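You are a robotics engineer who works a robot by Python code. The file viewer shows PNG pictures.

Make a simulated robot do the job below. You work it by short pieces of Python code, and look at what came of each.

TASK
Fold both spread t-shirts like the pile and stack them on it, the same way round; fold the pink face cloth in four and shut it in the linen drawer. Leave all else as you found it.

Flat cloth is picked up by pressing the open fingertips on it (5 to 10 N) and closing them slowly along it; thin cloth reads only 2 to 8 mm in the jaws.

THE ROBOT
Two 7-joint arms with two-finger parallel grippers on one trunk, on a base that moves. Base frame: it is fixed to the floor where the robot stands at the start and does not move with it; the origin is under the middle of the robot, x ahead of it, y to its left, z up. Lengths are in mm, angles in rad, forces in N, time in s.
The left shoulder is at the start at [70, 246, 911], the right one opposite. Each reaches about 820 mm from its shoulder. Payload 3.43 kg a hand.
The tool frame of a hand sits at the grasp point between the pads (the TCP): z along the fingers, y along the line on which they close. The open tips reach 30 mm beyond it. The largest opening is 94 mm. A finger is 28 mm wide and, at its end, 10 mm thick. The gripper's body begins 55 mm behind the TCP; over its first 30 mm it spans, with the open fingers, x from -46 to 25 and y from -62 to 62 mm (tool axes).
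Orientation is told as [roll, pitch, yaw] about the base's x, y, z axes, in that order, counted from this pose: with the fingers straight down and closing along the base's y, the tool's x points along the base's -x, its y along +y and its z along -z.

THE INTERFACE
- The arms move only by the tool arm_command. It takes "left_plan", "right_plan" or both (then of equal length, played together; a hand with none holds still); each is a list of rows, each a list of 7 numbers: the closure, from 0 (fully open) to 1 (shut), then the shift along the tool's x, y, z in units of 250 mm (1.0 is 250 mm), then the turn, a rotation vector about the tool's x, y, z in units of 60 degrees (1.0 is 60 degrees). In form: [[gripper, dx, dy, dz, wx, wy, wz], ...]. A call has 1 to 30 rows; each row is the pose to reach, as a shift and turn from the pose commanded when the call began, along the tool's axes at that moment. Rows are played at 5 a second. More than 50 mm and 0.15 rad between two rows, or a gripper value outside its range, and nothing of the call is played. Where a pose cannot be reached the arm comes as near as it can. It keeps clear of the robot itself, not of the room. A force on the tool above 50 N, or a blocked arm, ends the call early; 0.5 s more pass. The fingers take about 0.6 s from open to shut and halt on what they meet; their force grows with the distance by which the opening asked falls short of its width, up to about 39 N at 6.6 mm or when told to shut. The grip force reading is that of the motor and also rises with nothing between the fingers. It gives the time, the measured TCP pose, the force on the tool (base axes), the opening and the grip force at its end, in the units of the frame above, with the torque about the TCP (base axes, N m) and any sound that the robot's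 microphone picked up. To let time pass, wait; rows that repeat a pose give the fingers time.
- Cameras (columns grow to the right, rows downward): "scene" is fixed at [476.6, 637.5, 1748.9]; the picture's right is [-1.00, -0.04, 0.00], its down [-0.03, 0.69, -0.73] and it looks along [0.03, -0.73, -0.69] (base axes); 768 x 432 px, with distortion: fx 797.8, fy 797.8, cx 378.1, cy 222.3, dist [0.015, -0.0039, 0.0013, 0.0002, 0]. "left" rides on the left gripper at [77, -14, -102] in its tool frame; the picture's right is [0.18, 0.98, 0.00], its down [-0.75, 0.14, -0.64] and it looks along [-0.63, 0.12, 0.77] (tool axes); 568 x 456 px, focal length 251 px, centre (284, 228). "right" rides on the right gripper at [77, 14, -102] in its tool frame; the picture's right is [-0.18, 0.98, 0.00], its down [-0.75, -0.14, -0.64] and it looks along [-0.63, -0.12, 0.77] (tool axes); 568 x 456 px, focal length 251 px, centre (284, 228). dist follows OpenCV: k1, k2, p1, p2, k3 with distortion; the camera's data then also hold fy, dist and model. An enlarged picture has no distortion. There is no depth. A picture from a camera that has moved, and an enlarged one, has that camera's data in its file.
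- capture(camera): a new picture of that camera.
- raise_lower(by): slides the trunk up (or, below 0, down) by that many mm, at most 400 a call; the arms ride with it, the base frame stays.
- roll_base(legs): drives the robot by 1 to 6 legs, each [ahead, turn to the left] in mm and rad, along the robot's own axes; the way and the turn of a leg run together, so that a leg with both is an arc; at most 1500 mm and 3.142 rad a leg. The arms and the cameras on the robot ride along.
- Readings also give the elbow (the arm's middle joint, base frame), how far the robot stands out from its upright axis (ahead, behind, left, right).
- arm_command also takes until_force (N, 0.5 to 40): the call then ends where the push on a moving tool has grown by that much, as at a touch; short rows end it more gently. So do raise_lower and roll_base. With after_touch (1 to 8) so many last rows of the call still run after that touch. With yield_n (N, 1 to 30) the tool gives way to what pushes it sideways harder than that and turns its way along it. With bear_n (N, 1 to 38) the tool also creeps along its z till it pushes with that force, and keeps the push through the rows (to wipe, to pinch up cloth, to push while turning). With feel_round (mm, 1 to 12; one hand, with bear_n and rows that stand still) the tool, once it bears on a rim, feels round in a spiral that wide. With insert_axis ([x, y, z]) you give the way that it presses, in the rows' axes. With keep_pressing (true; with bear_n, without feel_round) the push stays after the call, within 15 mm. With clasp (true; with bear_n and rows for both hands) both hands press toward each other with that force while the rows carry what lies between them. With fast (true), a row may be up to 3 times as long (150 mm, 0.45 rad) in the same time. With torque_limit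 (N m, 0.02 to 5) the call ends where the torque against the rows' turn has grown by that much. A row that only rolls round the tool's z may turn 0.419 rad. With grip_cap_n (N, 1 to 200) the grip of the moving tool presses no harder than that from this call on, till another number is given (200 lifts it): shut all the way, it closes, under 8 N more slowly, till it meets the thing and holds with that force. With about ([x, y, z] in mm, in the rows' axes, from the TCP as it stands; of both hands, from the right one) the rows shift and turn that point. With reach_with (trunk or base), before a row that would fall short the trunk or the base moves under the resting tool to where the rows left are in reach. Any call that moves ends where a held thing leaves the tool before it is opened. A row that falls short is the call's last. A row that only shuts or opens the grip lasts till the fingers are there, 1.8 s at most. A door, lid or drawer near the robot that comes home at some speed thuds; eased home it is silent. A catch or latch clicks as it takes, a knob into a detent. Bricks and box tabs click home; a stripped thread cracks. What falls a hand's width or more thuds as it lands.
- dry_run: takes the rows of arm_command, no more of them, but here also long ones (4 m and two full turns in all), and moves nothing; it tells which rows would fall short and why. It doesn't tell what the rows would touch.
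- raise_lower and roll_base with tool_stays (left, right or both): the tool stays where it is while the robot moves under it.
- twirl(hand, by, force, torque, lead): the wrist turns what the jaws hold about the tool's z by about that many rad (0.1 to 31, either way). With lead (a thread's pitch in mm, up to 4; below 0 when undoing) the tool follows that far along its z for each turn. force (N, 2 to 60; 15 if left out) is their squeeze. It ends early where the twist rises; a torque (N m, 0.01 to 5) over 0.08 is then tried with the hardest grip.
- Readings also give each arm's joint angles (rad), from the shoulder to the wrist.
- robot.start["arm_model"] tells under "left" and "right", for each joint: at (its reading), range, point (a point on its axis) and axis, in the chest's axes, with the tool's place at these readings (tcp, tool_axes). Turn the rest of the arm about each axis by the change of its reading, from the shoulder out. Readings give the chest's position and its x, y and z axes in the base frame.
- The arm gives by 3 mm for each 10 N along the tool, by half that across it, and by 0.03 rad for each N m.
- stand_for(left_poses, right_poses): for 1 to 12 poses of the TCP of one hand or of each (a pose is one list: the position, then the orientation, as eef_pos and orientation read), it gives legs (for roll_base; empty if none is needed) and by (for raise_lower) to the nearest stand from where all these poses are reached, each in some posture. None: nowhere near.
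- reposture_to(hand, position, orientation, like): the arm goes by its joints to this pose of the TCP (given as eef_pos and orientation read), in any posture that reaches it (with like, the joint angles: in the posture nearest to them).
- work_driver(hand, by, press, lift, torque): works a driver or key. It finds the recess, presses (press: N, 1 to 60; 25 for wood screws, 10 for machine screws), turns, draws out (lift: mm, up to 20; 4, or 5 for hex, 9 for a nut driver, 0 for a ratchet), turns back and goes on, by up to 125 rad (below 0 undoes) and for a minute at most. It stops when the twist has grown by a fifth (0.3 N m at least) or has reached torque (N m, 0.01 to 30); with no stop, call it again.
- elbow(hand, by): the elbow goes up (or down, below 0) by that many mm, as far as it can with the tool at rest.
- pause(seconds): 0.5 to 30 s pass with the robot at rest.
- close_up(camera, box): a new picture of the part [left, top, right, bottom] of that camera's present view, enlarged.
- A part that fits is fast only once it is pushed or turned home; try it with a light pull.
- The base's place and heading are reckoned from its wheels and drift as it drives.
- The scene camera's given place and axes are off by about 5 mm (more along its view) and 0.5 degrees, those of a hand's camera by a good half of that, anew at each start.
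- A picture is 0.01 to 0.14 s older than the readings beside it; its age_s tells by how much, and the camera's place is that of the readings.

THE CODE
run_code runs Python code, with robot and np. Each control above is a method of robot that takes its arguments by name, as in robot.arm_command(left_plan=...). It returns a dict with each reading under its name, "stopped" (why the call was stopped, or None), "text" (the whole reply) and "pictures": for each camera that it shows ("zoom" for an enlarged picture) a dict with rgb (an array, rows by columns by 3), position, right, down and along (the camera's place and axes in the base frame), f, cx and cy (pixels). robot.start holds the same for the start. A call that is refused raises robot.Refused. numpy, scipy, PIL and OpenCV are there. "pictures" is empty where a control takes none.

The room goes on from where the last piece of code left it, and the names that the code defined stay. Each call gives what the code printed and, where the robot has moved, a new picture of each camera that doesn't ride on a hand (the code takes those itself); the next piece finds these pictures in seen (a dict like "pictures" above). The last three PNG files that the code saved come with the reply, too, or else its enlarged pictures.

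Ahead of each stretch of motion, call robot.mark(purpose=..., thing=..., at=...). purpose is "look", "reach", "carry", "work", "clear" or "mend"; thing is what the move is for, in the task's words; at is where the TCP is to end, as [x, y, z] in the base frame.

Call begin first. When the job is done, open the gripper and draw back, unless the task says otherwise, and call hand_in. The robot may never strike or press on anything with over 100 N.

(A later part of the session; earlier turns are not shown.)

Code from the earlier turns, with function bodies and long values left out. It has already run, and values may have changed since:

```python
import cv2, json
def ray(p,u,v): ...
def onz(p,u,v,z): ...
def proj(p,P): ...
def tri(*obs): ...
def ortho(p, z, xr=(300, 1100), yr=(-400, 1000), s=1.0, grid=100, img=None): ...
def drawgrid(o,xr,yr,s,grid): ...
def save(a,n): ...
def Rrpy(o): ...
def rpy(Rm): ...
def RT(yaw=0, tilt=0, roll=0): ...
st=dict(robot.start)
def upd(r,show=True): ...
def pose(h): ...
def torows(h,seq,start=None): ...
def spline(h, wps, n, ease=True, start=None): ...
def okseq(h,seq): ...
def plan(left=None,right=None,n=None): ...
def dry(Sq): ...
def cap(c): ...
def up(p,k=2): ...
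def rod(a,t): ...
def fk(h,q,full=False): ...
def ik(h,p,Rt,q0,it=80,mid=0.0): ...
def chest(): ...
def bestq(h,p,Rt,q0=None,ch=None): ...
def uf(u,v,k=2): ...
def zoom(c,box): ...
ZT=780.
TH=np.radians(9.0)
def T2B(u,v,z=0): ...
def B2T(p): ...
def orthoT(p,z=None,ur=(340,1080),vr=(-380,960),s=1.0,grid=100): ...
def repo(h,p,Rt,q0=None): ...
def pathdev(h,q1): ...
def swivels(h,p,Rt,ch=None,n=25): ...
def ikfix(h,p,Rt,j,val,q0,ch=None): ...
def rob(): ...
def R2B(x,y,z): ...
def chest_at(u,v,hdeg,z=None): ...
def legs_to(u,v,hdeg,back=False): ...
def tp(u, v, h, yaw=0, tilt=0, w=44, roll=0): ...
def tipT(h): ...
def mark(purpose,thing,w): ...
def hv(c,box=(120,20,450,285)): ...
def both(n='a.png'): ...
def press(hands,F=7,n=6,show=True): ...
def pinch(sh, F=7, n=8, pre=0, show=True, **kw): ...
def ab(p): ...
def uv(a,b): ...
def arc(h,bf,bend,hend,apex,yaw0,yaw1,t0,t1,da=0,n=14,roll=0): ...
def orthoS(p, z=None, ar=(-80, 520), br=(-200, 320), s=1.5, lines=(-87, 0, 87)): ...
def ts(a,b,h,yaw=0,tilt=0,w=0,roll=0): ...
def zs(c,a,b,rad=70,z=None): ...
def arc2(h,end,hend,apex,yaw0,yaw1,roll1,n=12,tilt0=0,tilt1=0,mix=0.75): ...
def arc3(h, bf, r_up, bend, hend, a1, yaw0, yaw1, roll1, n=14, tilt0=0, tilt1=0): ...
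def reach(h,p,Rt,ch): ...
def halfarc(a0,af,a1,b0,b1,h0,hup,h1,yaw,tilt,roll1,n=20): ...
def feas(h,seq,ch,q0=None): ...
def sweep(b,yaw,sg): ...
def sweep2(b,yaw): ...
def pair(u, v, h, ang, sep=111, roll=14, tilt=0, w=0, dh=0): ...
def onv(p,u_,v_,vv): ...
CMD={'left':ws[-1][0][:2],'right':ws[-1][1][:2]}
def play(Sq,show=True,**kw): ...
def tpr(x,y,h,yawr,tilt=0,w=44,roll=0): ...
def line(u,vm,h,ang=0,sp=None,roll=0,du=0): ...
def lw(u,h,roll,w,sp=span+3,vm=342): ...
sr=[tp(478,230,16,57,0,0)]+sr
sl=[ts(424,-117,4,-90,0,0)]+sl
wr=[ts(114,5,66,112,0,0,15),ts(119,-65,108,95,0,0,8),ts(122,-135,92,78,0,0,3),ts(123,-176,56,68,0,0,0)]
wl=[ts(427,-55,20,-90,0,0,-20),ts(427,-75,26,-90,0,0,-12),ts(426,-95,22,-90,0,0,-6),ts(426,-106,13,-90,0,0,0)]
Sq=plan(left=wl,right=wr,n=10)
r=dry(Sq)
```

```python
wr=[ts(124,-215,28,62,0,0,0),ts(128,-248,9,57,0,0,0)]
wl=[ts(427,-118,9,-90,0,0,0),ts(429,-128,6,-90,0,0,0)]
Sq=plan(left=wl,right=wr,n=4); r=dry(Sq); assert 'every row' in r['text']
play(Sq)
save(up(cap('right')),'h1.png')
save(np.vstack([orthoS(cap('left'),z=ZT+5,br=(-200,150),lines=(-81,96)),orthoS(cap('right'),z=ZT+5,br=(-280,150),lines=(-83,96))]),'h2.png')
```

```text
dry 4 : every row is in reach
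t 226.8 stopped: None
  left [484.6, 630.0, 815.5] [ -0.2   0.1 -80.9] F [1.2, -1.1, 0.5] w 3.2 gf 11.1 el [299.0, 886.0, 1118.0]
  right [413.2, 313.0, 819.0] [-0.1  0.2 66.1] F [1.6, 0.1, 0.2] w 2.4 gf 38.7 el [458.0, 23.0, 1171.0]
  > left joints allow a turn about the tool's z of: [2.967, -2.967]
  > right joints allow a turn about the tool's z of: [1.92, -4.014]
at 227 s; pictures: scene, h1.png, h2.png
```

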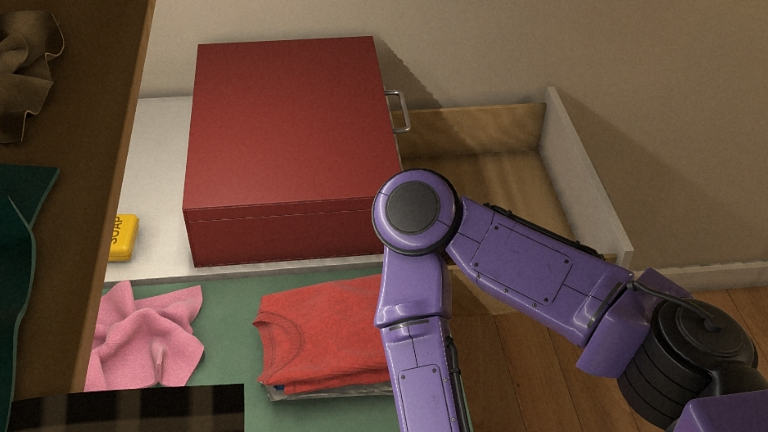

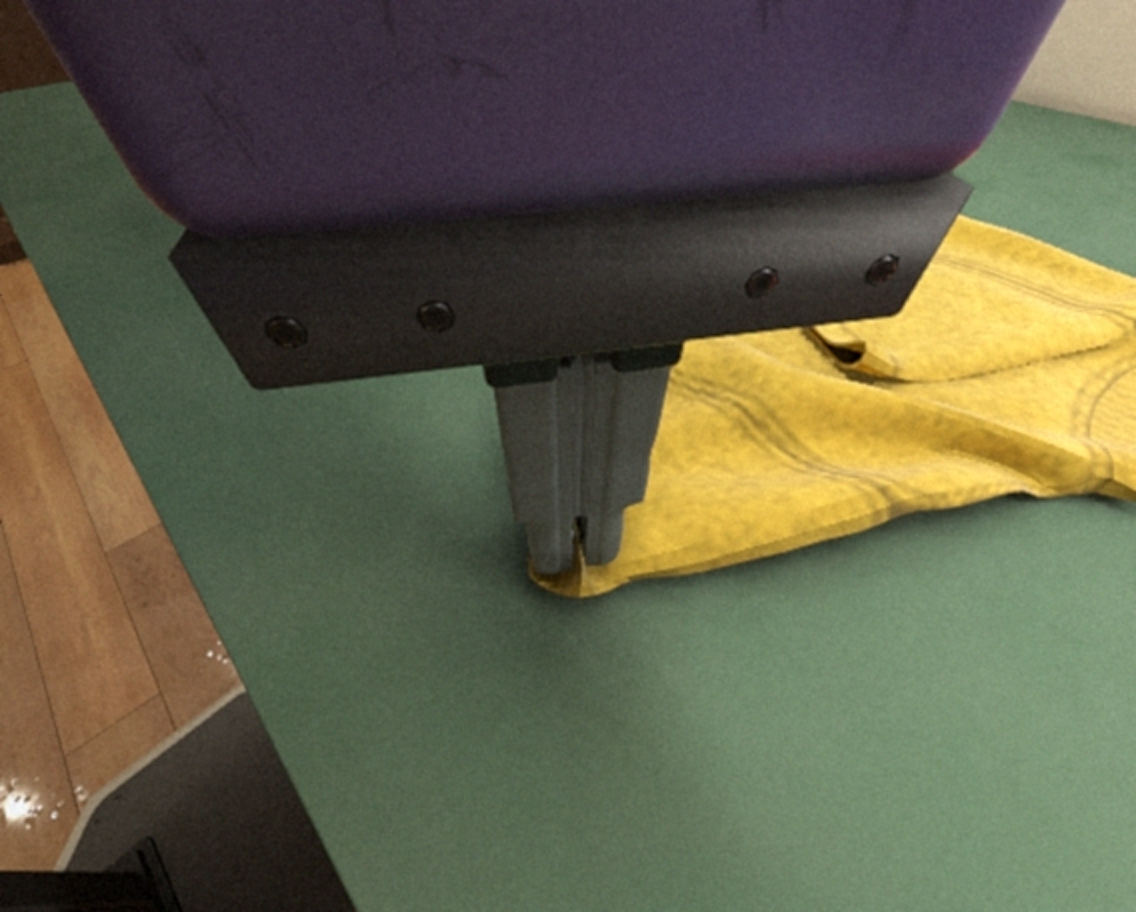

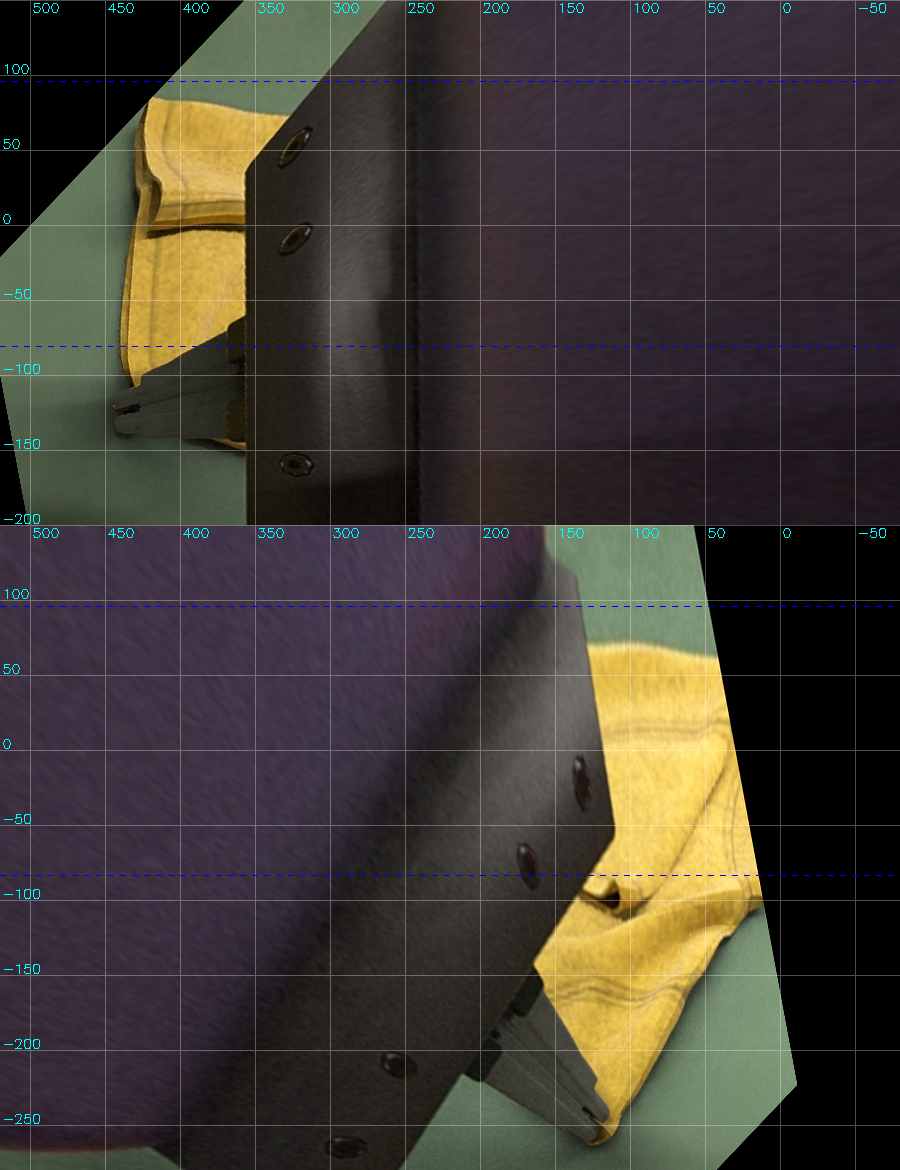

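```python
mark('mend','yellow t-shirt',ts(95,25,8,-90,22,0))
rel=[ts(429,-134,4,-90,0,16),ts(429,-140,4,-90,0,28),ts(428,-138,22,-90,0,28)]
play({'left':rel},show=False)
wl=[ts(390,-100,60,-90,6,20),ts(180,10,55,-90,20,4),ts(100,25,18,-90,22,0)]
Sq=plan(left=wl); r=dry(Sq); assert 'every row' in r['text']
play(Sq,show=False)
play({'left':[ts(100,25,h,-90,22,0) for h in (12,8,5,2,0,-2)]},until_force=5,show=False); print(tipT('left'),st['left_ft_force'])
play({'right':[ts(129+1.5*k,-248-5*k,8,57,0,0) for k in (1,2,3,4)]},until_force=3)
print(ab(tipT('right')))
save(up(cap('right')),'h1.png')
save(np.vstack([orthoS(cap('left'),z=ZT+5,br=(-200,150),lines=()),orthoS(cap('right'),z=ZT+5,br=(-280,150),lines=())]),'h2.png')
```

```text
dry 10 : left hand would fall short: row 10 (row 10: the arm would meet the robot's body; short by 13.0 mm and 0.0 rad; the last pose is in reach with the trunk moved by -50.0 mm; with reach_with the robot looks for a place from which the rows are in reach)
Traceback (most recent call last):
  File "code76", line 6, in <module>
    Sq=plan(left=wl); r=dry(Sq); assert 'every row' in r['text']
                                        ^^^^^^^^^^^^^^^^^^^^^^^^
AssertionError
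at 228 s; pictures: scene
```

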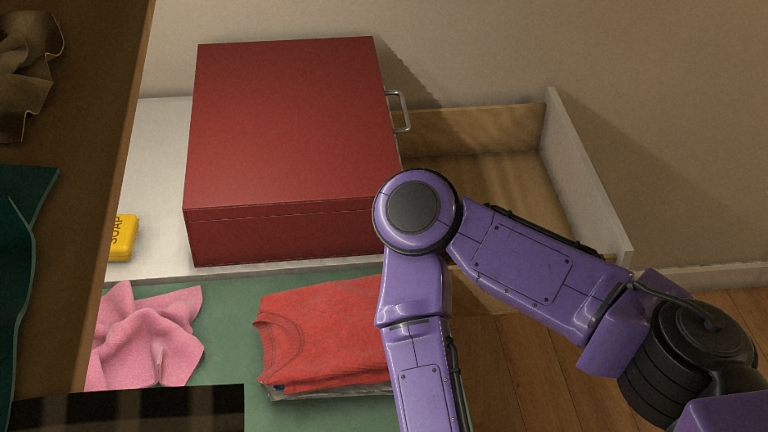

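```python
wl=[ts(390,-100,60,-90,8,20),ts(190,5,55,-90,30,4),ts(108,20,18,-90,34,0)]
Sq=plan(left=wl); r=dry({'left':Sq['left']+[ts(108,20,0,-90,34,0)]}); assert 'every row' in r['text']
play(Sq,show=False)
play({'left':[ts(108,20,h,-90,34,0) for h in (12,8,5,2,0,-2)]},until_force=5,show=False); print(tipT('left'),st['left_ft_force'])
play({'right':[ts(129+1.5*k,-248-5*k,8,57,0,0) for k in (1,2,3,4)]},until_force=3)
print(ab(tipT('right')))
save(up(cap('right')),'h1.png')
save(np.vstack([orthoS(cap('left'),z=ZT+5,br=(-200,150),lines=()),orthoS(cap('right'),z=ZT+5,br=(-280,150),lines=())]),'h2.png')
```

```text
dry 11 : every row is in reach
[725.5 224.3  12.1] [1.2, 2.6, 2.4]
t 233.8 stopped: None
  left [678.7, 351.8, 816.8] [ -0.1 -34.2 -80.7] F [0.2, 1.9, 3.2] w 0.0 gf 30.7 el [386.0, 632.0, 1054.0]
  right [393.4, 317.6, 817.9] [-0.2  0.1 66.1] F [2.5, -0.4, 0.5] w 2.4 gf 39.0 el [464.0, 33.0, 1170.0]
  > right joints allow a turn about the tool's z of: [1.745, -4.014]
[ 135.  -266.7]
at 234 s; pictures: scene, h1.png, h2.png
```

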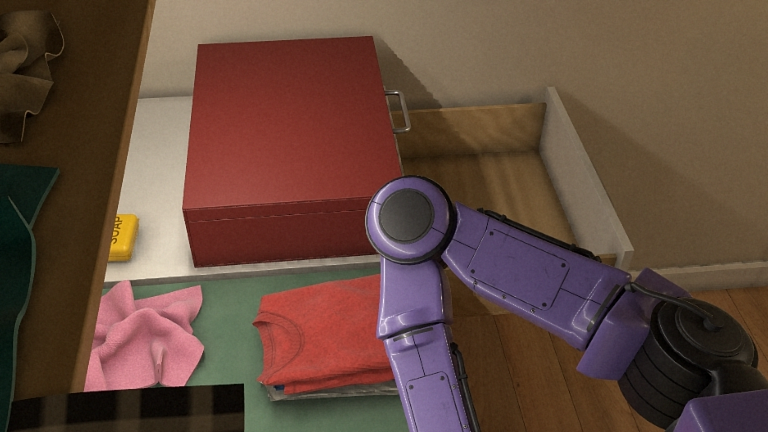

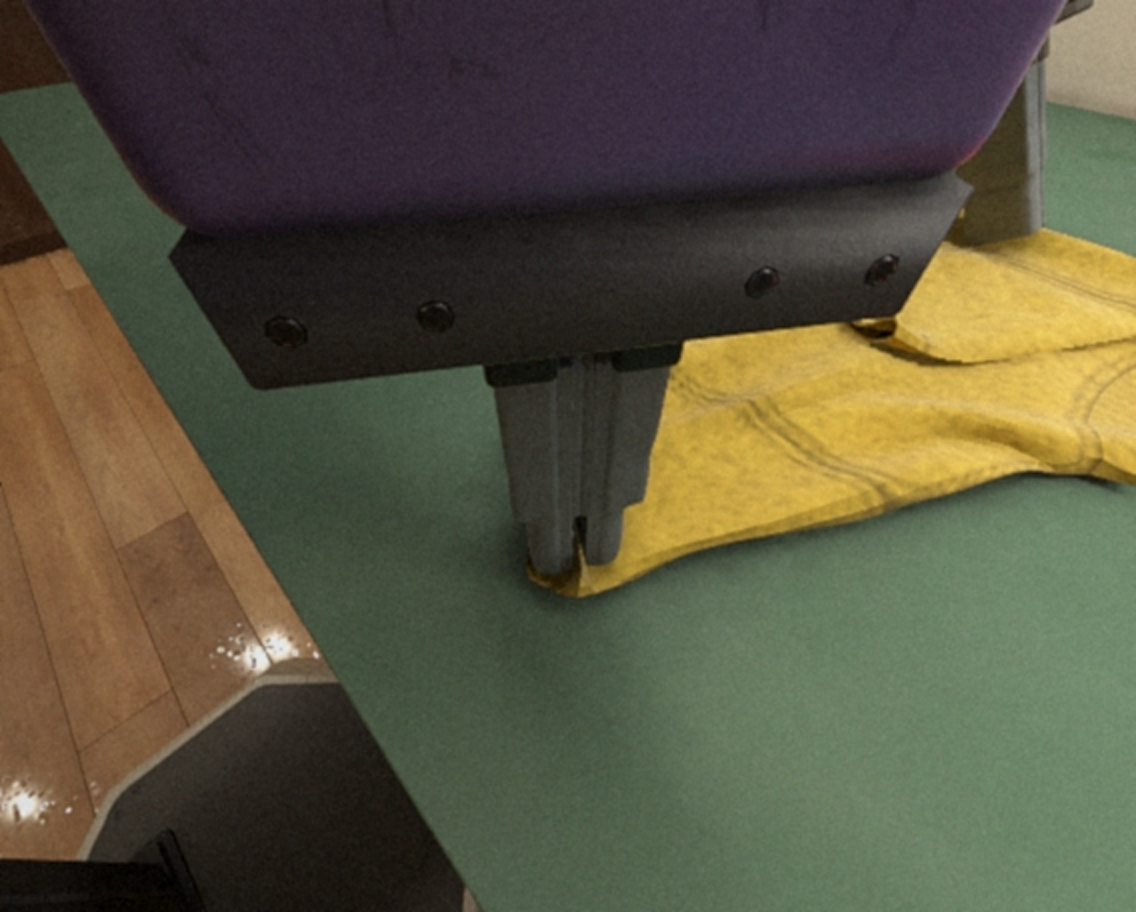

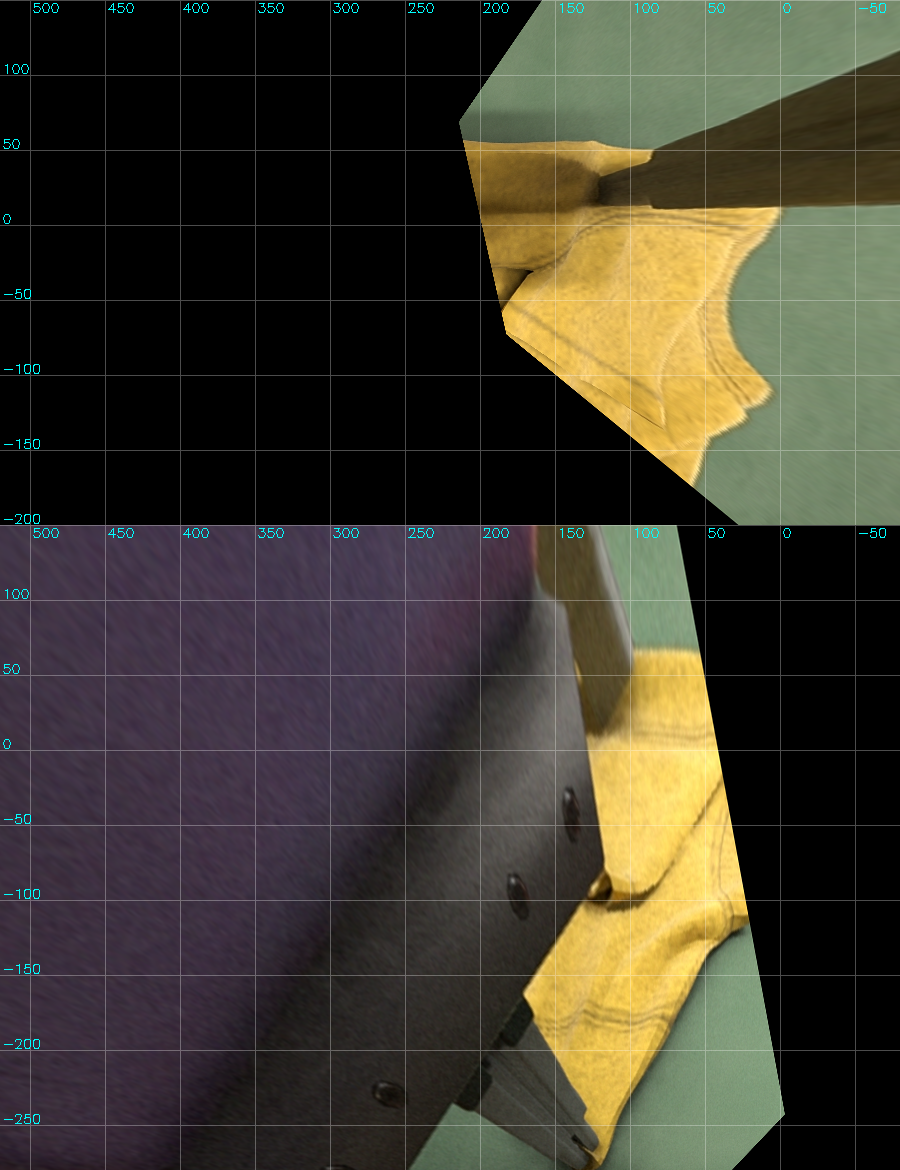

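```python
wl=[ts(125,18,40,-90,30,4),ts(300,-60,100,-90,10,24),ts(420,-120,80,-90,0,30)]
Sq=plan(left=wl); r=dry(Sq); assert 'every row' in r['text']
mark('reach','yellow t-shirt',wl[-1])
play({'left':Sq['left'][:5]},show=False); La=cap('left')
play({'left':Sq['left'][5:]},show=False); Lb=cap('left')
save(np.vstack([orthoS(La,z=ZT+4,br=(-250,130),lines=()),orthoS(Lb,z=ZT+4,br=(-250,130),lines=())]),'h2.png')
z=zs('left',420,-130,50); save(orthoS(z,z=ZT+4,ar=(370,470),br=(-190,-80),s=5,lines=()),'h1.png')
```

```text
dry 10 : every row is in reach
at 237 s; pictures: scene, h2.png, h1.png
```

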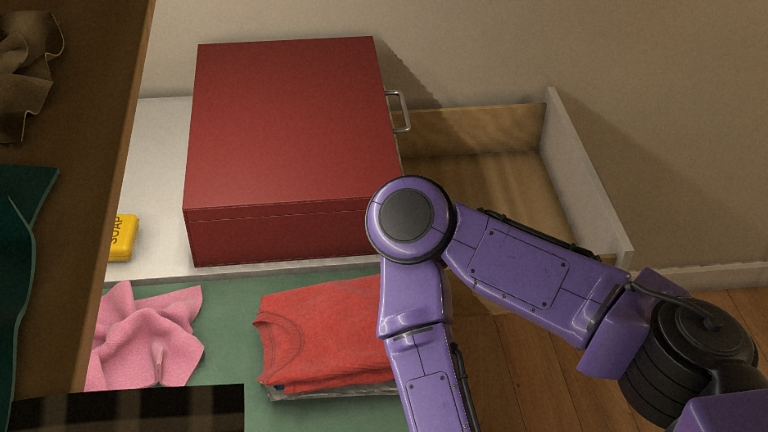

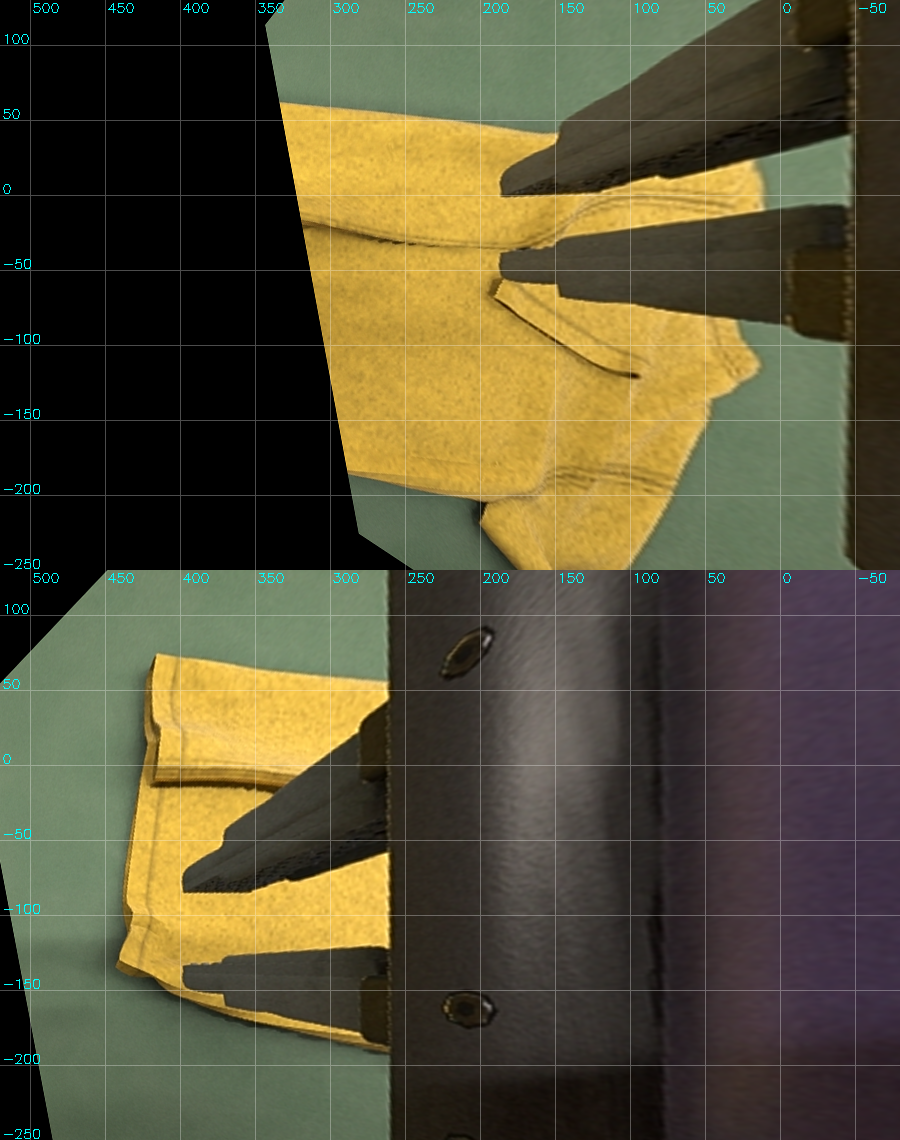

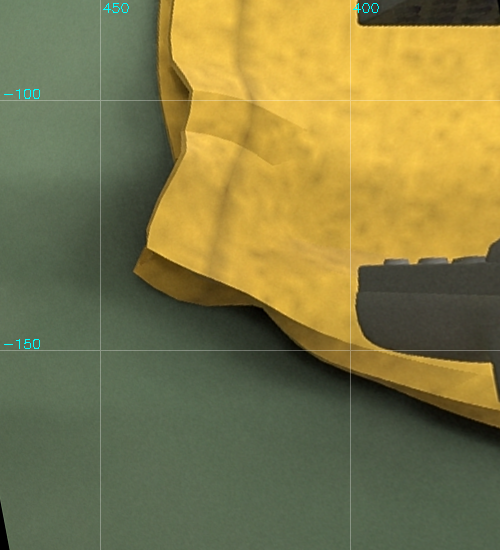

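```python
gp=uv(426,-130)
O=np.array([647.,126.]); Aa=np.array([0.12,0.9928]); Bb=np.array([0.9928,-0.12])
g=ab(gp); print(g,ab(tipT('right')))
Sq=plan(left=[tp(*gp,35,-97,0,36),tp(*gp,7,-97,0,36)],n=4); r=dry(Sq); assert 'every row' in r['text']
play(Sq,show=False); h1=hv('left')
mark('work','yellow t-shirt',tp(*gp,2))
pinch({'left':4},F=6,pre=4,n=6); CMD.clear(); h2=hv('left')
save(np.hstack([h1['rgb'][::-1,::-1],h2['rgb'][::-1,::-1]]),'h1.png'); print(ab(tipT('left')))
```

```text
[ 405.3576 -121.5216] [  99.56768 -222.96432]
dry 4 : every row is in reach
t 242.4 stopped: None
  left [487.3, 626.2, 811.9] [  0.3   0.2 -88.2] F [-1.1, 0.8, 5.8] w 3.6 gf 38.9 el [305.0, 881.0, 1122.0]
  right [392.2, 317.1, 818.2] [-0.1  0.2 66.1] F [0.9, 0.3, 0.9] w 2.4 gf 39.1 el [464.0, 33.0, 1171.0]
  > left joints allow a turn about the tool's z of: [2.967, -3.142]
[array([579.4, 542.3,   1.9])]
[ 405.19064 -117.06928]
at 242 s; pictures: scene, h1.png
```

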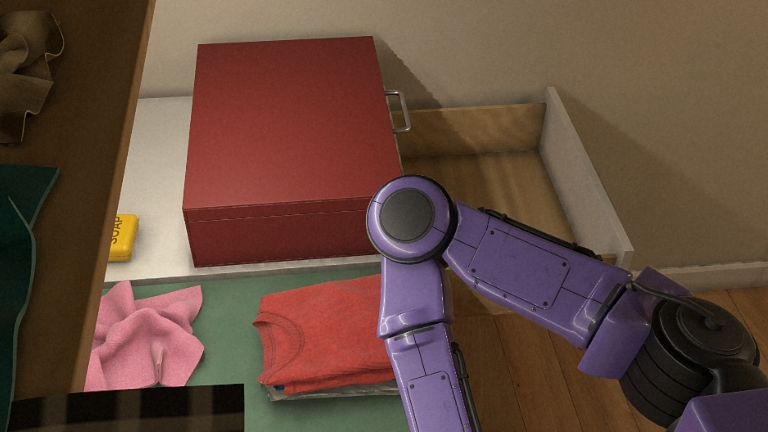

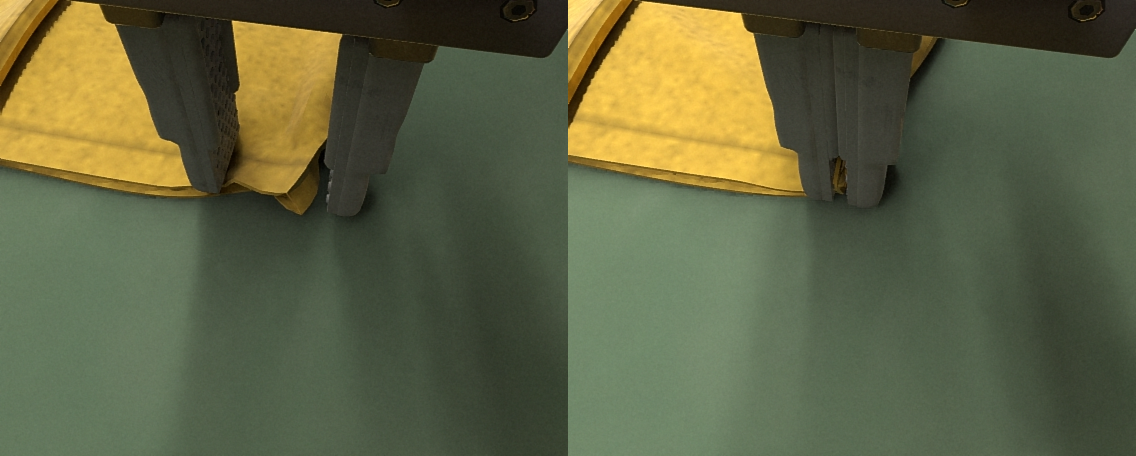

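```python
mark('work','yellow t-shirt',ts(102,24,13))
wr=[ts(100,-205,30,58,0,0,1),ts(101,-165,76,66,0,0,4),ts(103,-95,107,84,0,0,9),ts(104,-25,86,100,0,0,14),ts(105,12,42,110,0,0,18),ts(105,24,13,114,0,0,20)]
wl=[ts(406,-116,9,-97,0,0,-2),ts(407,-110,17,-97,0,0,-7),ts(408,-100,21,-97,0,0,-15),ts(408,-90,18,-97,0,0,-22),ts(408,-82,12,-97,0,0,-27),ts(408,-79,9,-97,0,0,-30)]
Sq=plan(left=wl,right=wr,n=15); r=dry(Sq); assert 'every row' in r['text']
play(Sq)
save(np.hstack([up(cap('left'),1),up(cap('right'),1)]),'h1.png')
save(np.vstack([orthoS(cap('left'),z=ZT+6,br=(-200,150),lines=(-93,81)),orthoS(cap('right'),z=ZT+6,br=(-200,150),lines=(-93,81))]),'h2.png')
```

```text
dry 15 : every row is in reach
t 246.2 stopped: None
  left [540.7, 631.4, 817.0] [-30.3  -0.2 -87.7] F [1.9, -0.2, -0.7] w 3.6 gf 38.8 el [371.0, 795.0, 1112.0]
  right [648.1, 336.5, 824.7] [ 19.9  -0.3 123. ] F [-0.6, -0.5, 2.2] w 2.4 gf 38.6 el [502.0, 137.0, 1136.0]
  > left joints allow a turn about the tool's z of: [3.316, -4.189]
  > right joints allow a turn about the tool's z of: [4.538, -2.793]
at 246 s; pictures: scene, h1.png, h2.png
```

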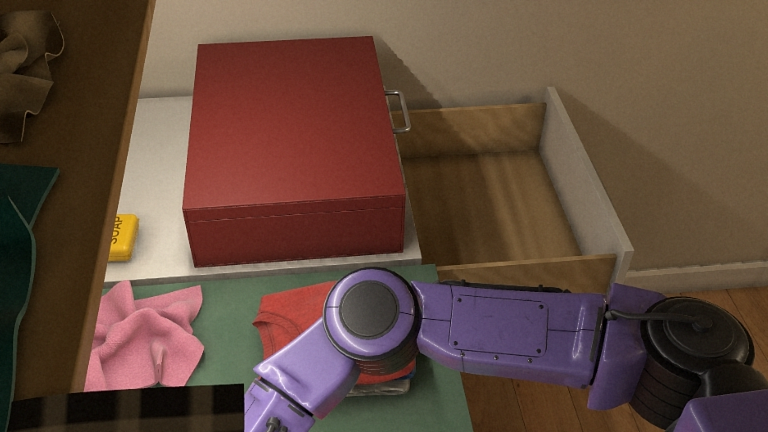

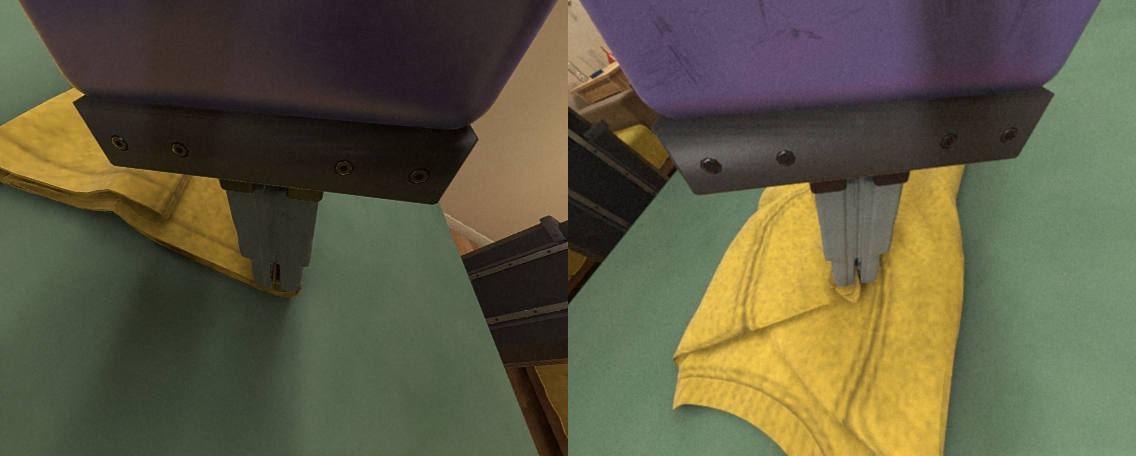

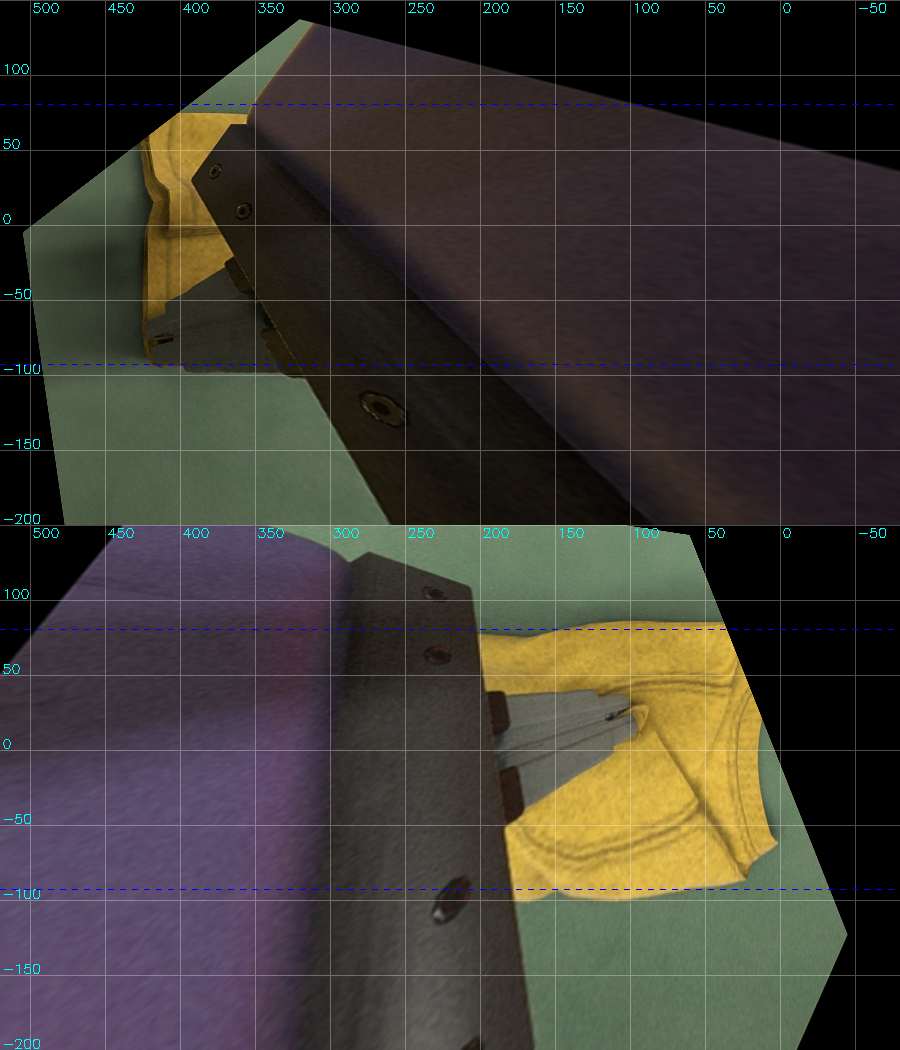

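```python
sl=[ts(408,-79,8,-97,0,14,-27),ts(408,-72,7,-97,0,18,-20),ts(408,-58,8,-97,0,18,-12),ts(408,-43,9,-97,0,18,-5),ts(408,-28,13,-97,0,20,0),ts(408,-18,35,-97,0,26,0)]
sr=[ts(105,25,12,114,0,14,18),ts(107,33,12,114,0,18,12),ts(112,47,12,114,0,18,6),ts(118,61,12,114,0,18,2),ts(123,74,14,114,0,20,0),ts(124,80,38,114,0,26,0)]
Sq={'left':sl,'right':sr}; r=dry(Sq); assert 'every row' in r['text']
mark('clear','yellow t-shirt',sr[-1]); play(Sq,show=False)
Sq=plan(left=[ts(395,-15,80,-95,0,36),ts(370,-20,130,-90,0,36)],right=[ts(110,60,85,112,0,36),ts(70,10,140,110,0,36)],n=4); r=dry(Sq); assert 'every row' in r['text']
play(Sq)
Lp,Rp=cap('left'),cap('right')
save(np.vstack([orthoS(Lp,z=ZT+6,br=(-150,130),lines=()),orthoS(Rp,z=ZT+6,br=(-150,130),lines=())]),'h1.png')
z2=zs('right',120,-5,110); save(cv2.resize(z2['rgb'][::-1,::-1],None,fx=2,fy=2,interpolation=cv2.INTER_CUBIC),'h2.png')
z3=zs('left',350,-10,100); save(cv2.resize(z3['rgb'][::-1,::-1],None,fx=2,fy=2,interpolation=cv2.INTER_CUBIC),'h3.png')
```

```text
dry 6 : every row is in reach
dry 4 : every row is in reach
t 249.5 stopped: None
  left [586.5, 595.1, 939.4] [  0.    0.  -81.1] F [0.5, -0.2, -0.5] w 36.0 gf 0.0 el [351.0, 829.0, 1184.0]
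  right [627.8, 296.1, 949.3] [ 0.00e+00 -1.00e-01  1.19e+02] F [0.0, -0.1, 0.1] w 36.4 gf 0.0 el [450.0, 17.0, 1200.0]
  > left joints allow a turn about the tool's z of: [3.491, -4.014]
  > right joints allow a turn about the tool's z of: [4.887, -2.618]
at 249 s; pictures: scene, h1.png, h2.png, h3.png
```

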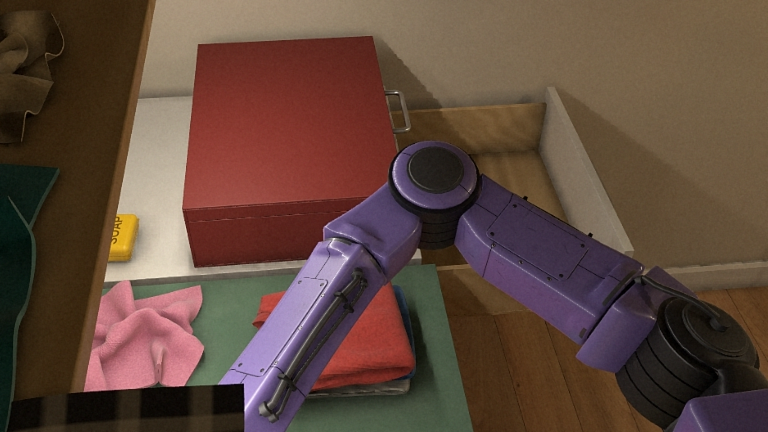

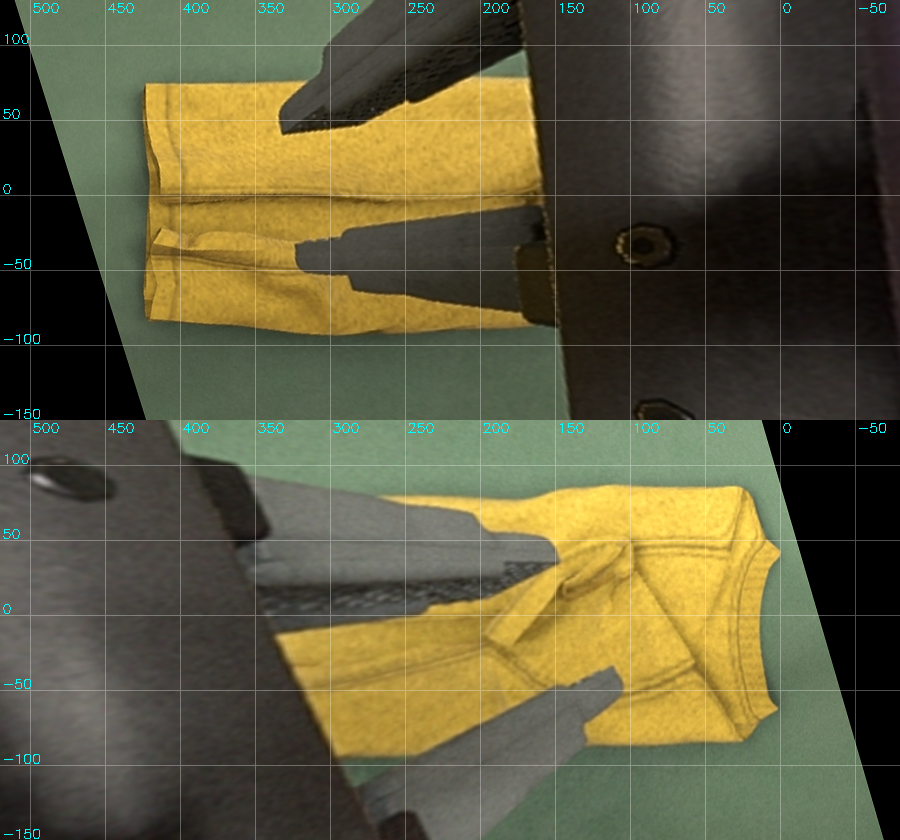

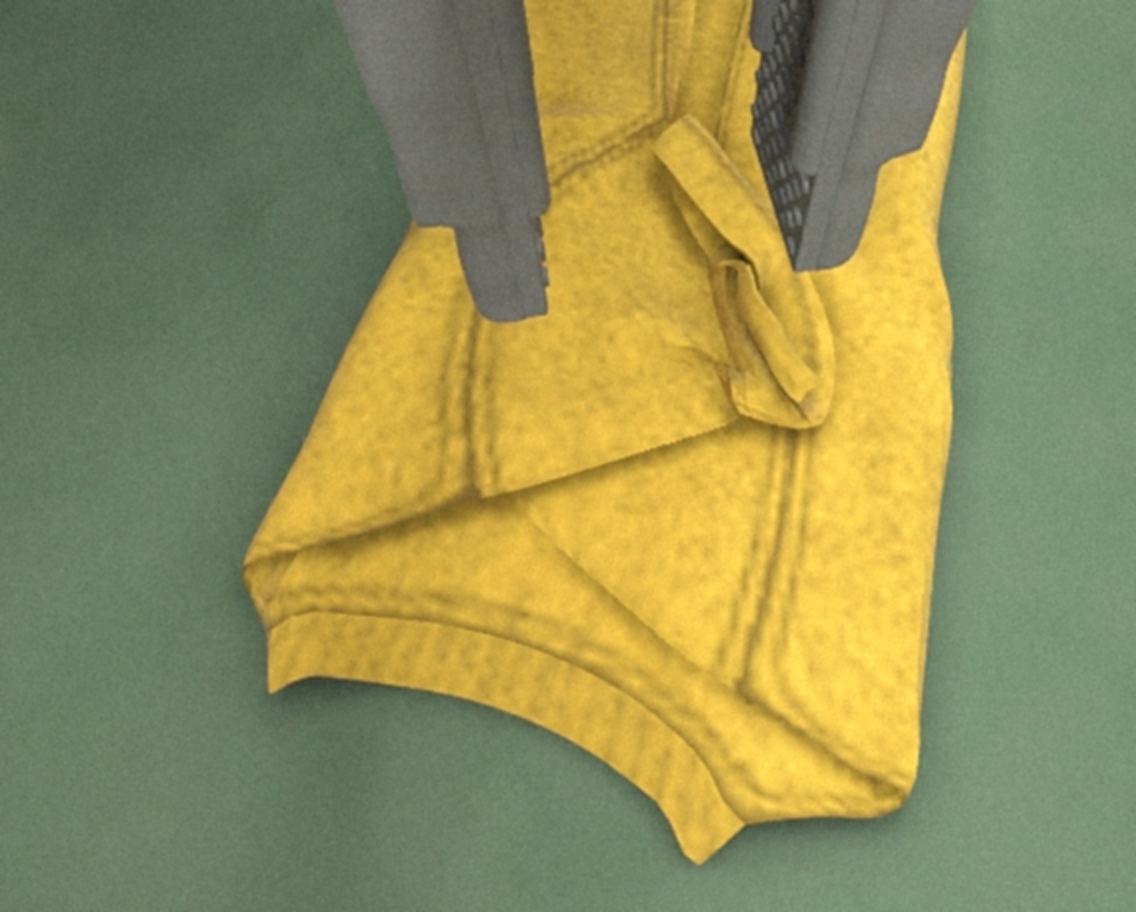

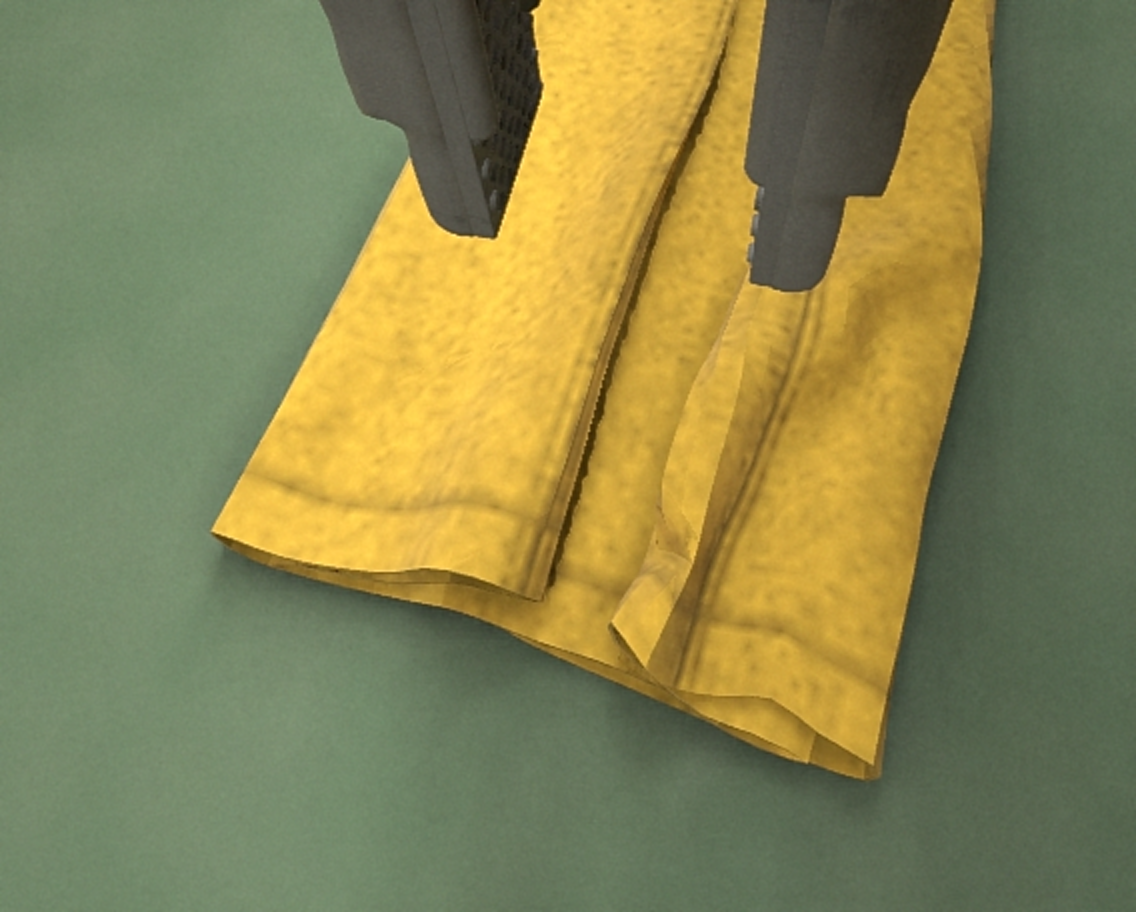

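```python
YW=-6.9
fl=[ts(46,-68,3,YW,9)]+halfarc(57,222,372,-68,-68,3,147,18,YW,9,-25)
fr=[ts(46,68,3,YW+180,9)]+halfarc(57,222,372,68,64,3,147,18,YW+180,9,25)
fl.append(ts(465,-68,12,YW,9)); fr.append(ts(465,64,12,YW+180,9))
o,hd=rob(); ot=B2T(o)
qL=[2.1,0.85,1.06,1.89,-0.77,-1.65,1.42]; qR=[2.1,0.85,1.06,1.89,-0.77,-1.65,-1.6]
for (u,v,hdg) in ((240,392,-12),(240,392,-5),(240,392,2),(260,392,-10),(260,392,0),(260,392,8),(260,345,0),(260,345,8),(260,300,10),(280,345,5)):
    ch=chest_at(u,v,hdg)
    print((u,v,hdg),'1st',[tuple(float(x) for x in feas(h,s[:11:2],ch,q)) for h,s,q in(('left',fl,qL),('right',fr,qR))],'2nd',[tuple(float(x) for x in feas(h,s[11::2],ch,q)) for h,s,q in(('left',fl,qL),('right',fr,qR))])
```

```text
(240, 392, -12) 1st [(0.0, 4.0, 0.19), (0.0, 2.0, 0.23)] 2nd [(0.0, 4.0, 0.02), (504.3, 2.0, 0.0)]
(240, 392, -5) 1st [(0.0, 2.0, 0.09), (0.0, 2.0, 0.43)] 2nd [(0.0, 4.0, 0.12), (1953.3, 1.0, 0.0)]
(240, 392, 2) 1st [(8.2, 2.0, 0.0), (0.0, 2.0, 0.61)] 2nd [(0.0, 4.0, 0.24), (248.0, 2.0, 0.0)]
(260, 392, -10) 1st [(0.0, 2.0, 0.15), (0.0, 2.0, 0.34)] 2nd [(14.5, 4.0, 0.0), (435.3, 2.0, 0.0)]
(260, 392, 0) 1st [(0.0, 2.0, 0.01), (0.0, 2.0, 0.59)] 2nd [(0.0, 4.0, 0.14), (281.3, 2.0, 0.0)]
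(260, 392, 8) 1st [(72.7, 2.0, 0.0), (0.0, 4.0, 0.59)] 2nd [(0.0, 4.0, 0.26), (0.0, 2.0, 0.03)]
(260, 345, 0) 1st [(0.0, 2.0, 0.13), (0.0, 2.0, 0.45)] 2nd [(0.0, 4.0, 0.09), (371.5, 2.0, 0.0)]
(260, 345, 8) 1st [(0.0, 2.0, 0.03), (0.0, 4.0, 0.62)] 2nd [(0.0, 4.0, 0.22), (117.8, 2.0, 0.0)]
(260, 300, 10) 1st [(0.0, 2.0, 0.11), (0.0, 2.0, 0.58)] 2nd [(0.0, 4.0, 0.21), (183.9, 2.0, 0.0)]
(280, 345, 5) 1st [(0.0, 2.0, 0.05), (0.0, 4.0, 0.6)] 2nd [(0.0, 4.0, 0.1), (277.5, 2.0, 0.0)]
at 249 s; pictures: none, as the robot has not moved
```

```python
mark('reach','yellow t-shirt',ts(46,-68,28,YW,9))
upd(robot.roll_base(legs=[[88,float(np.radians(-9))]]),False); upd(robot.raise_lower(by=-35),False); CMD.clear()
print(B2T(rob()[0]),np.degrees(rob()[1]-TH),ab(tipT('left')),ab(tipT('right')),tipT('left')[2])
wl=[ts(170,-50,95,-45,5,36),ts(60,-68,62,-12,9,35),ts(46,-68,28,YW,9,35)]; wr=[ts(35,85,100,140,6,36),ts(44,72,62,168,9,35),ts(46,68,28,YW+180,9,35)]
Sq=plan(left=wl,right=wr); r=dry(Sq)
dry({'left':Sq['left'][1::2]+fl[:11],'right':Sq['right'][1::2]+fr[:11]})
if 'every row' in r['text']:
    play(Sq); print(B2T(st['left_elbow']),B2T(st['right_elbow']))
    both('h1.png')
    save(np.hstack([orthoS(cap('left'),z=ZT+6,ar=(-20,150),br=(-130,110),s=3,lines=()),orthoS(cap('right'),z=ZT+6,ar=(-20,150),br=(-130,110),s=3,lines=())]),'h2.png')
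```

```text
[247.61411605 386.52336221   0.        ] -5.963323685806637 [298.86336  87.47256] [-2.5448  70.61744] 95.3
dry 13 : every row is in reach
dry 17 : every row is in reach
t 255.9 stopped: None
  left [544.5, 268.8, 839.5] [ 0.  -9.1  2.1] F [0.1, 0.2, 0.1] w 36.0 gf 0.0 el [502.0, 563.0, 1187.0]
  right [690.3, 275.0, 839.4] [   0.2   -9.  -177.7] F [0.0, -0.3, 1.2] w 36.4 gf 0.1 el [513.0, 25.0, 1107.0]
  > left joints allow a turn about the tool's z of: [5.236, -0.524]
  > right joints allow a turn about the tool's z of: [5.934, -1.396]
[ 583.8921508  477.5384343 1187.       ] [ 510.59498035  -55.55867205 1107.        ]
at 256 s; pictures: scene, h1.png, h2.png
```

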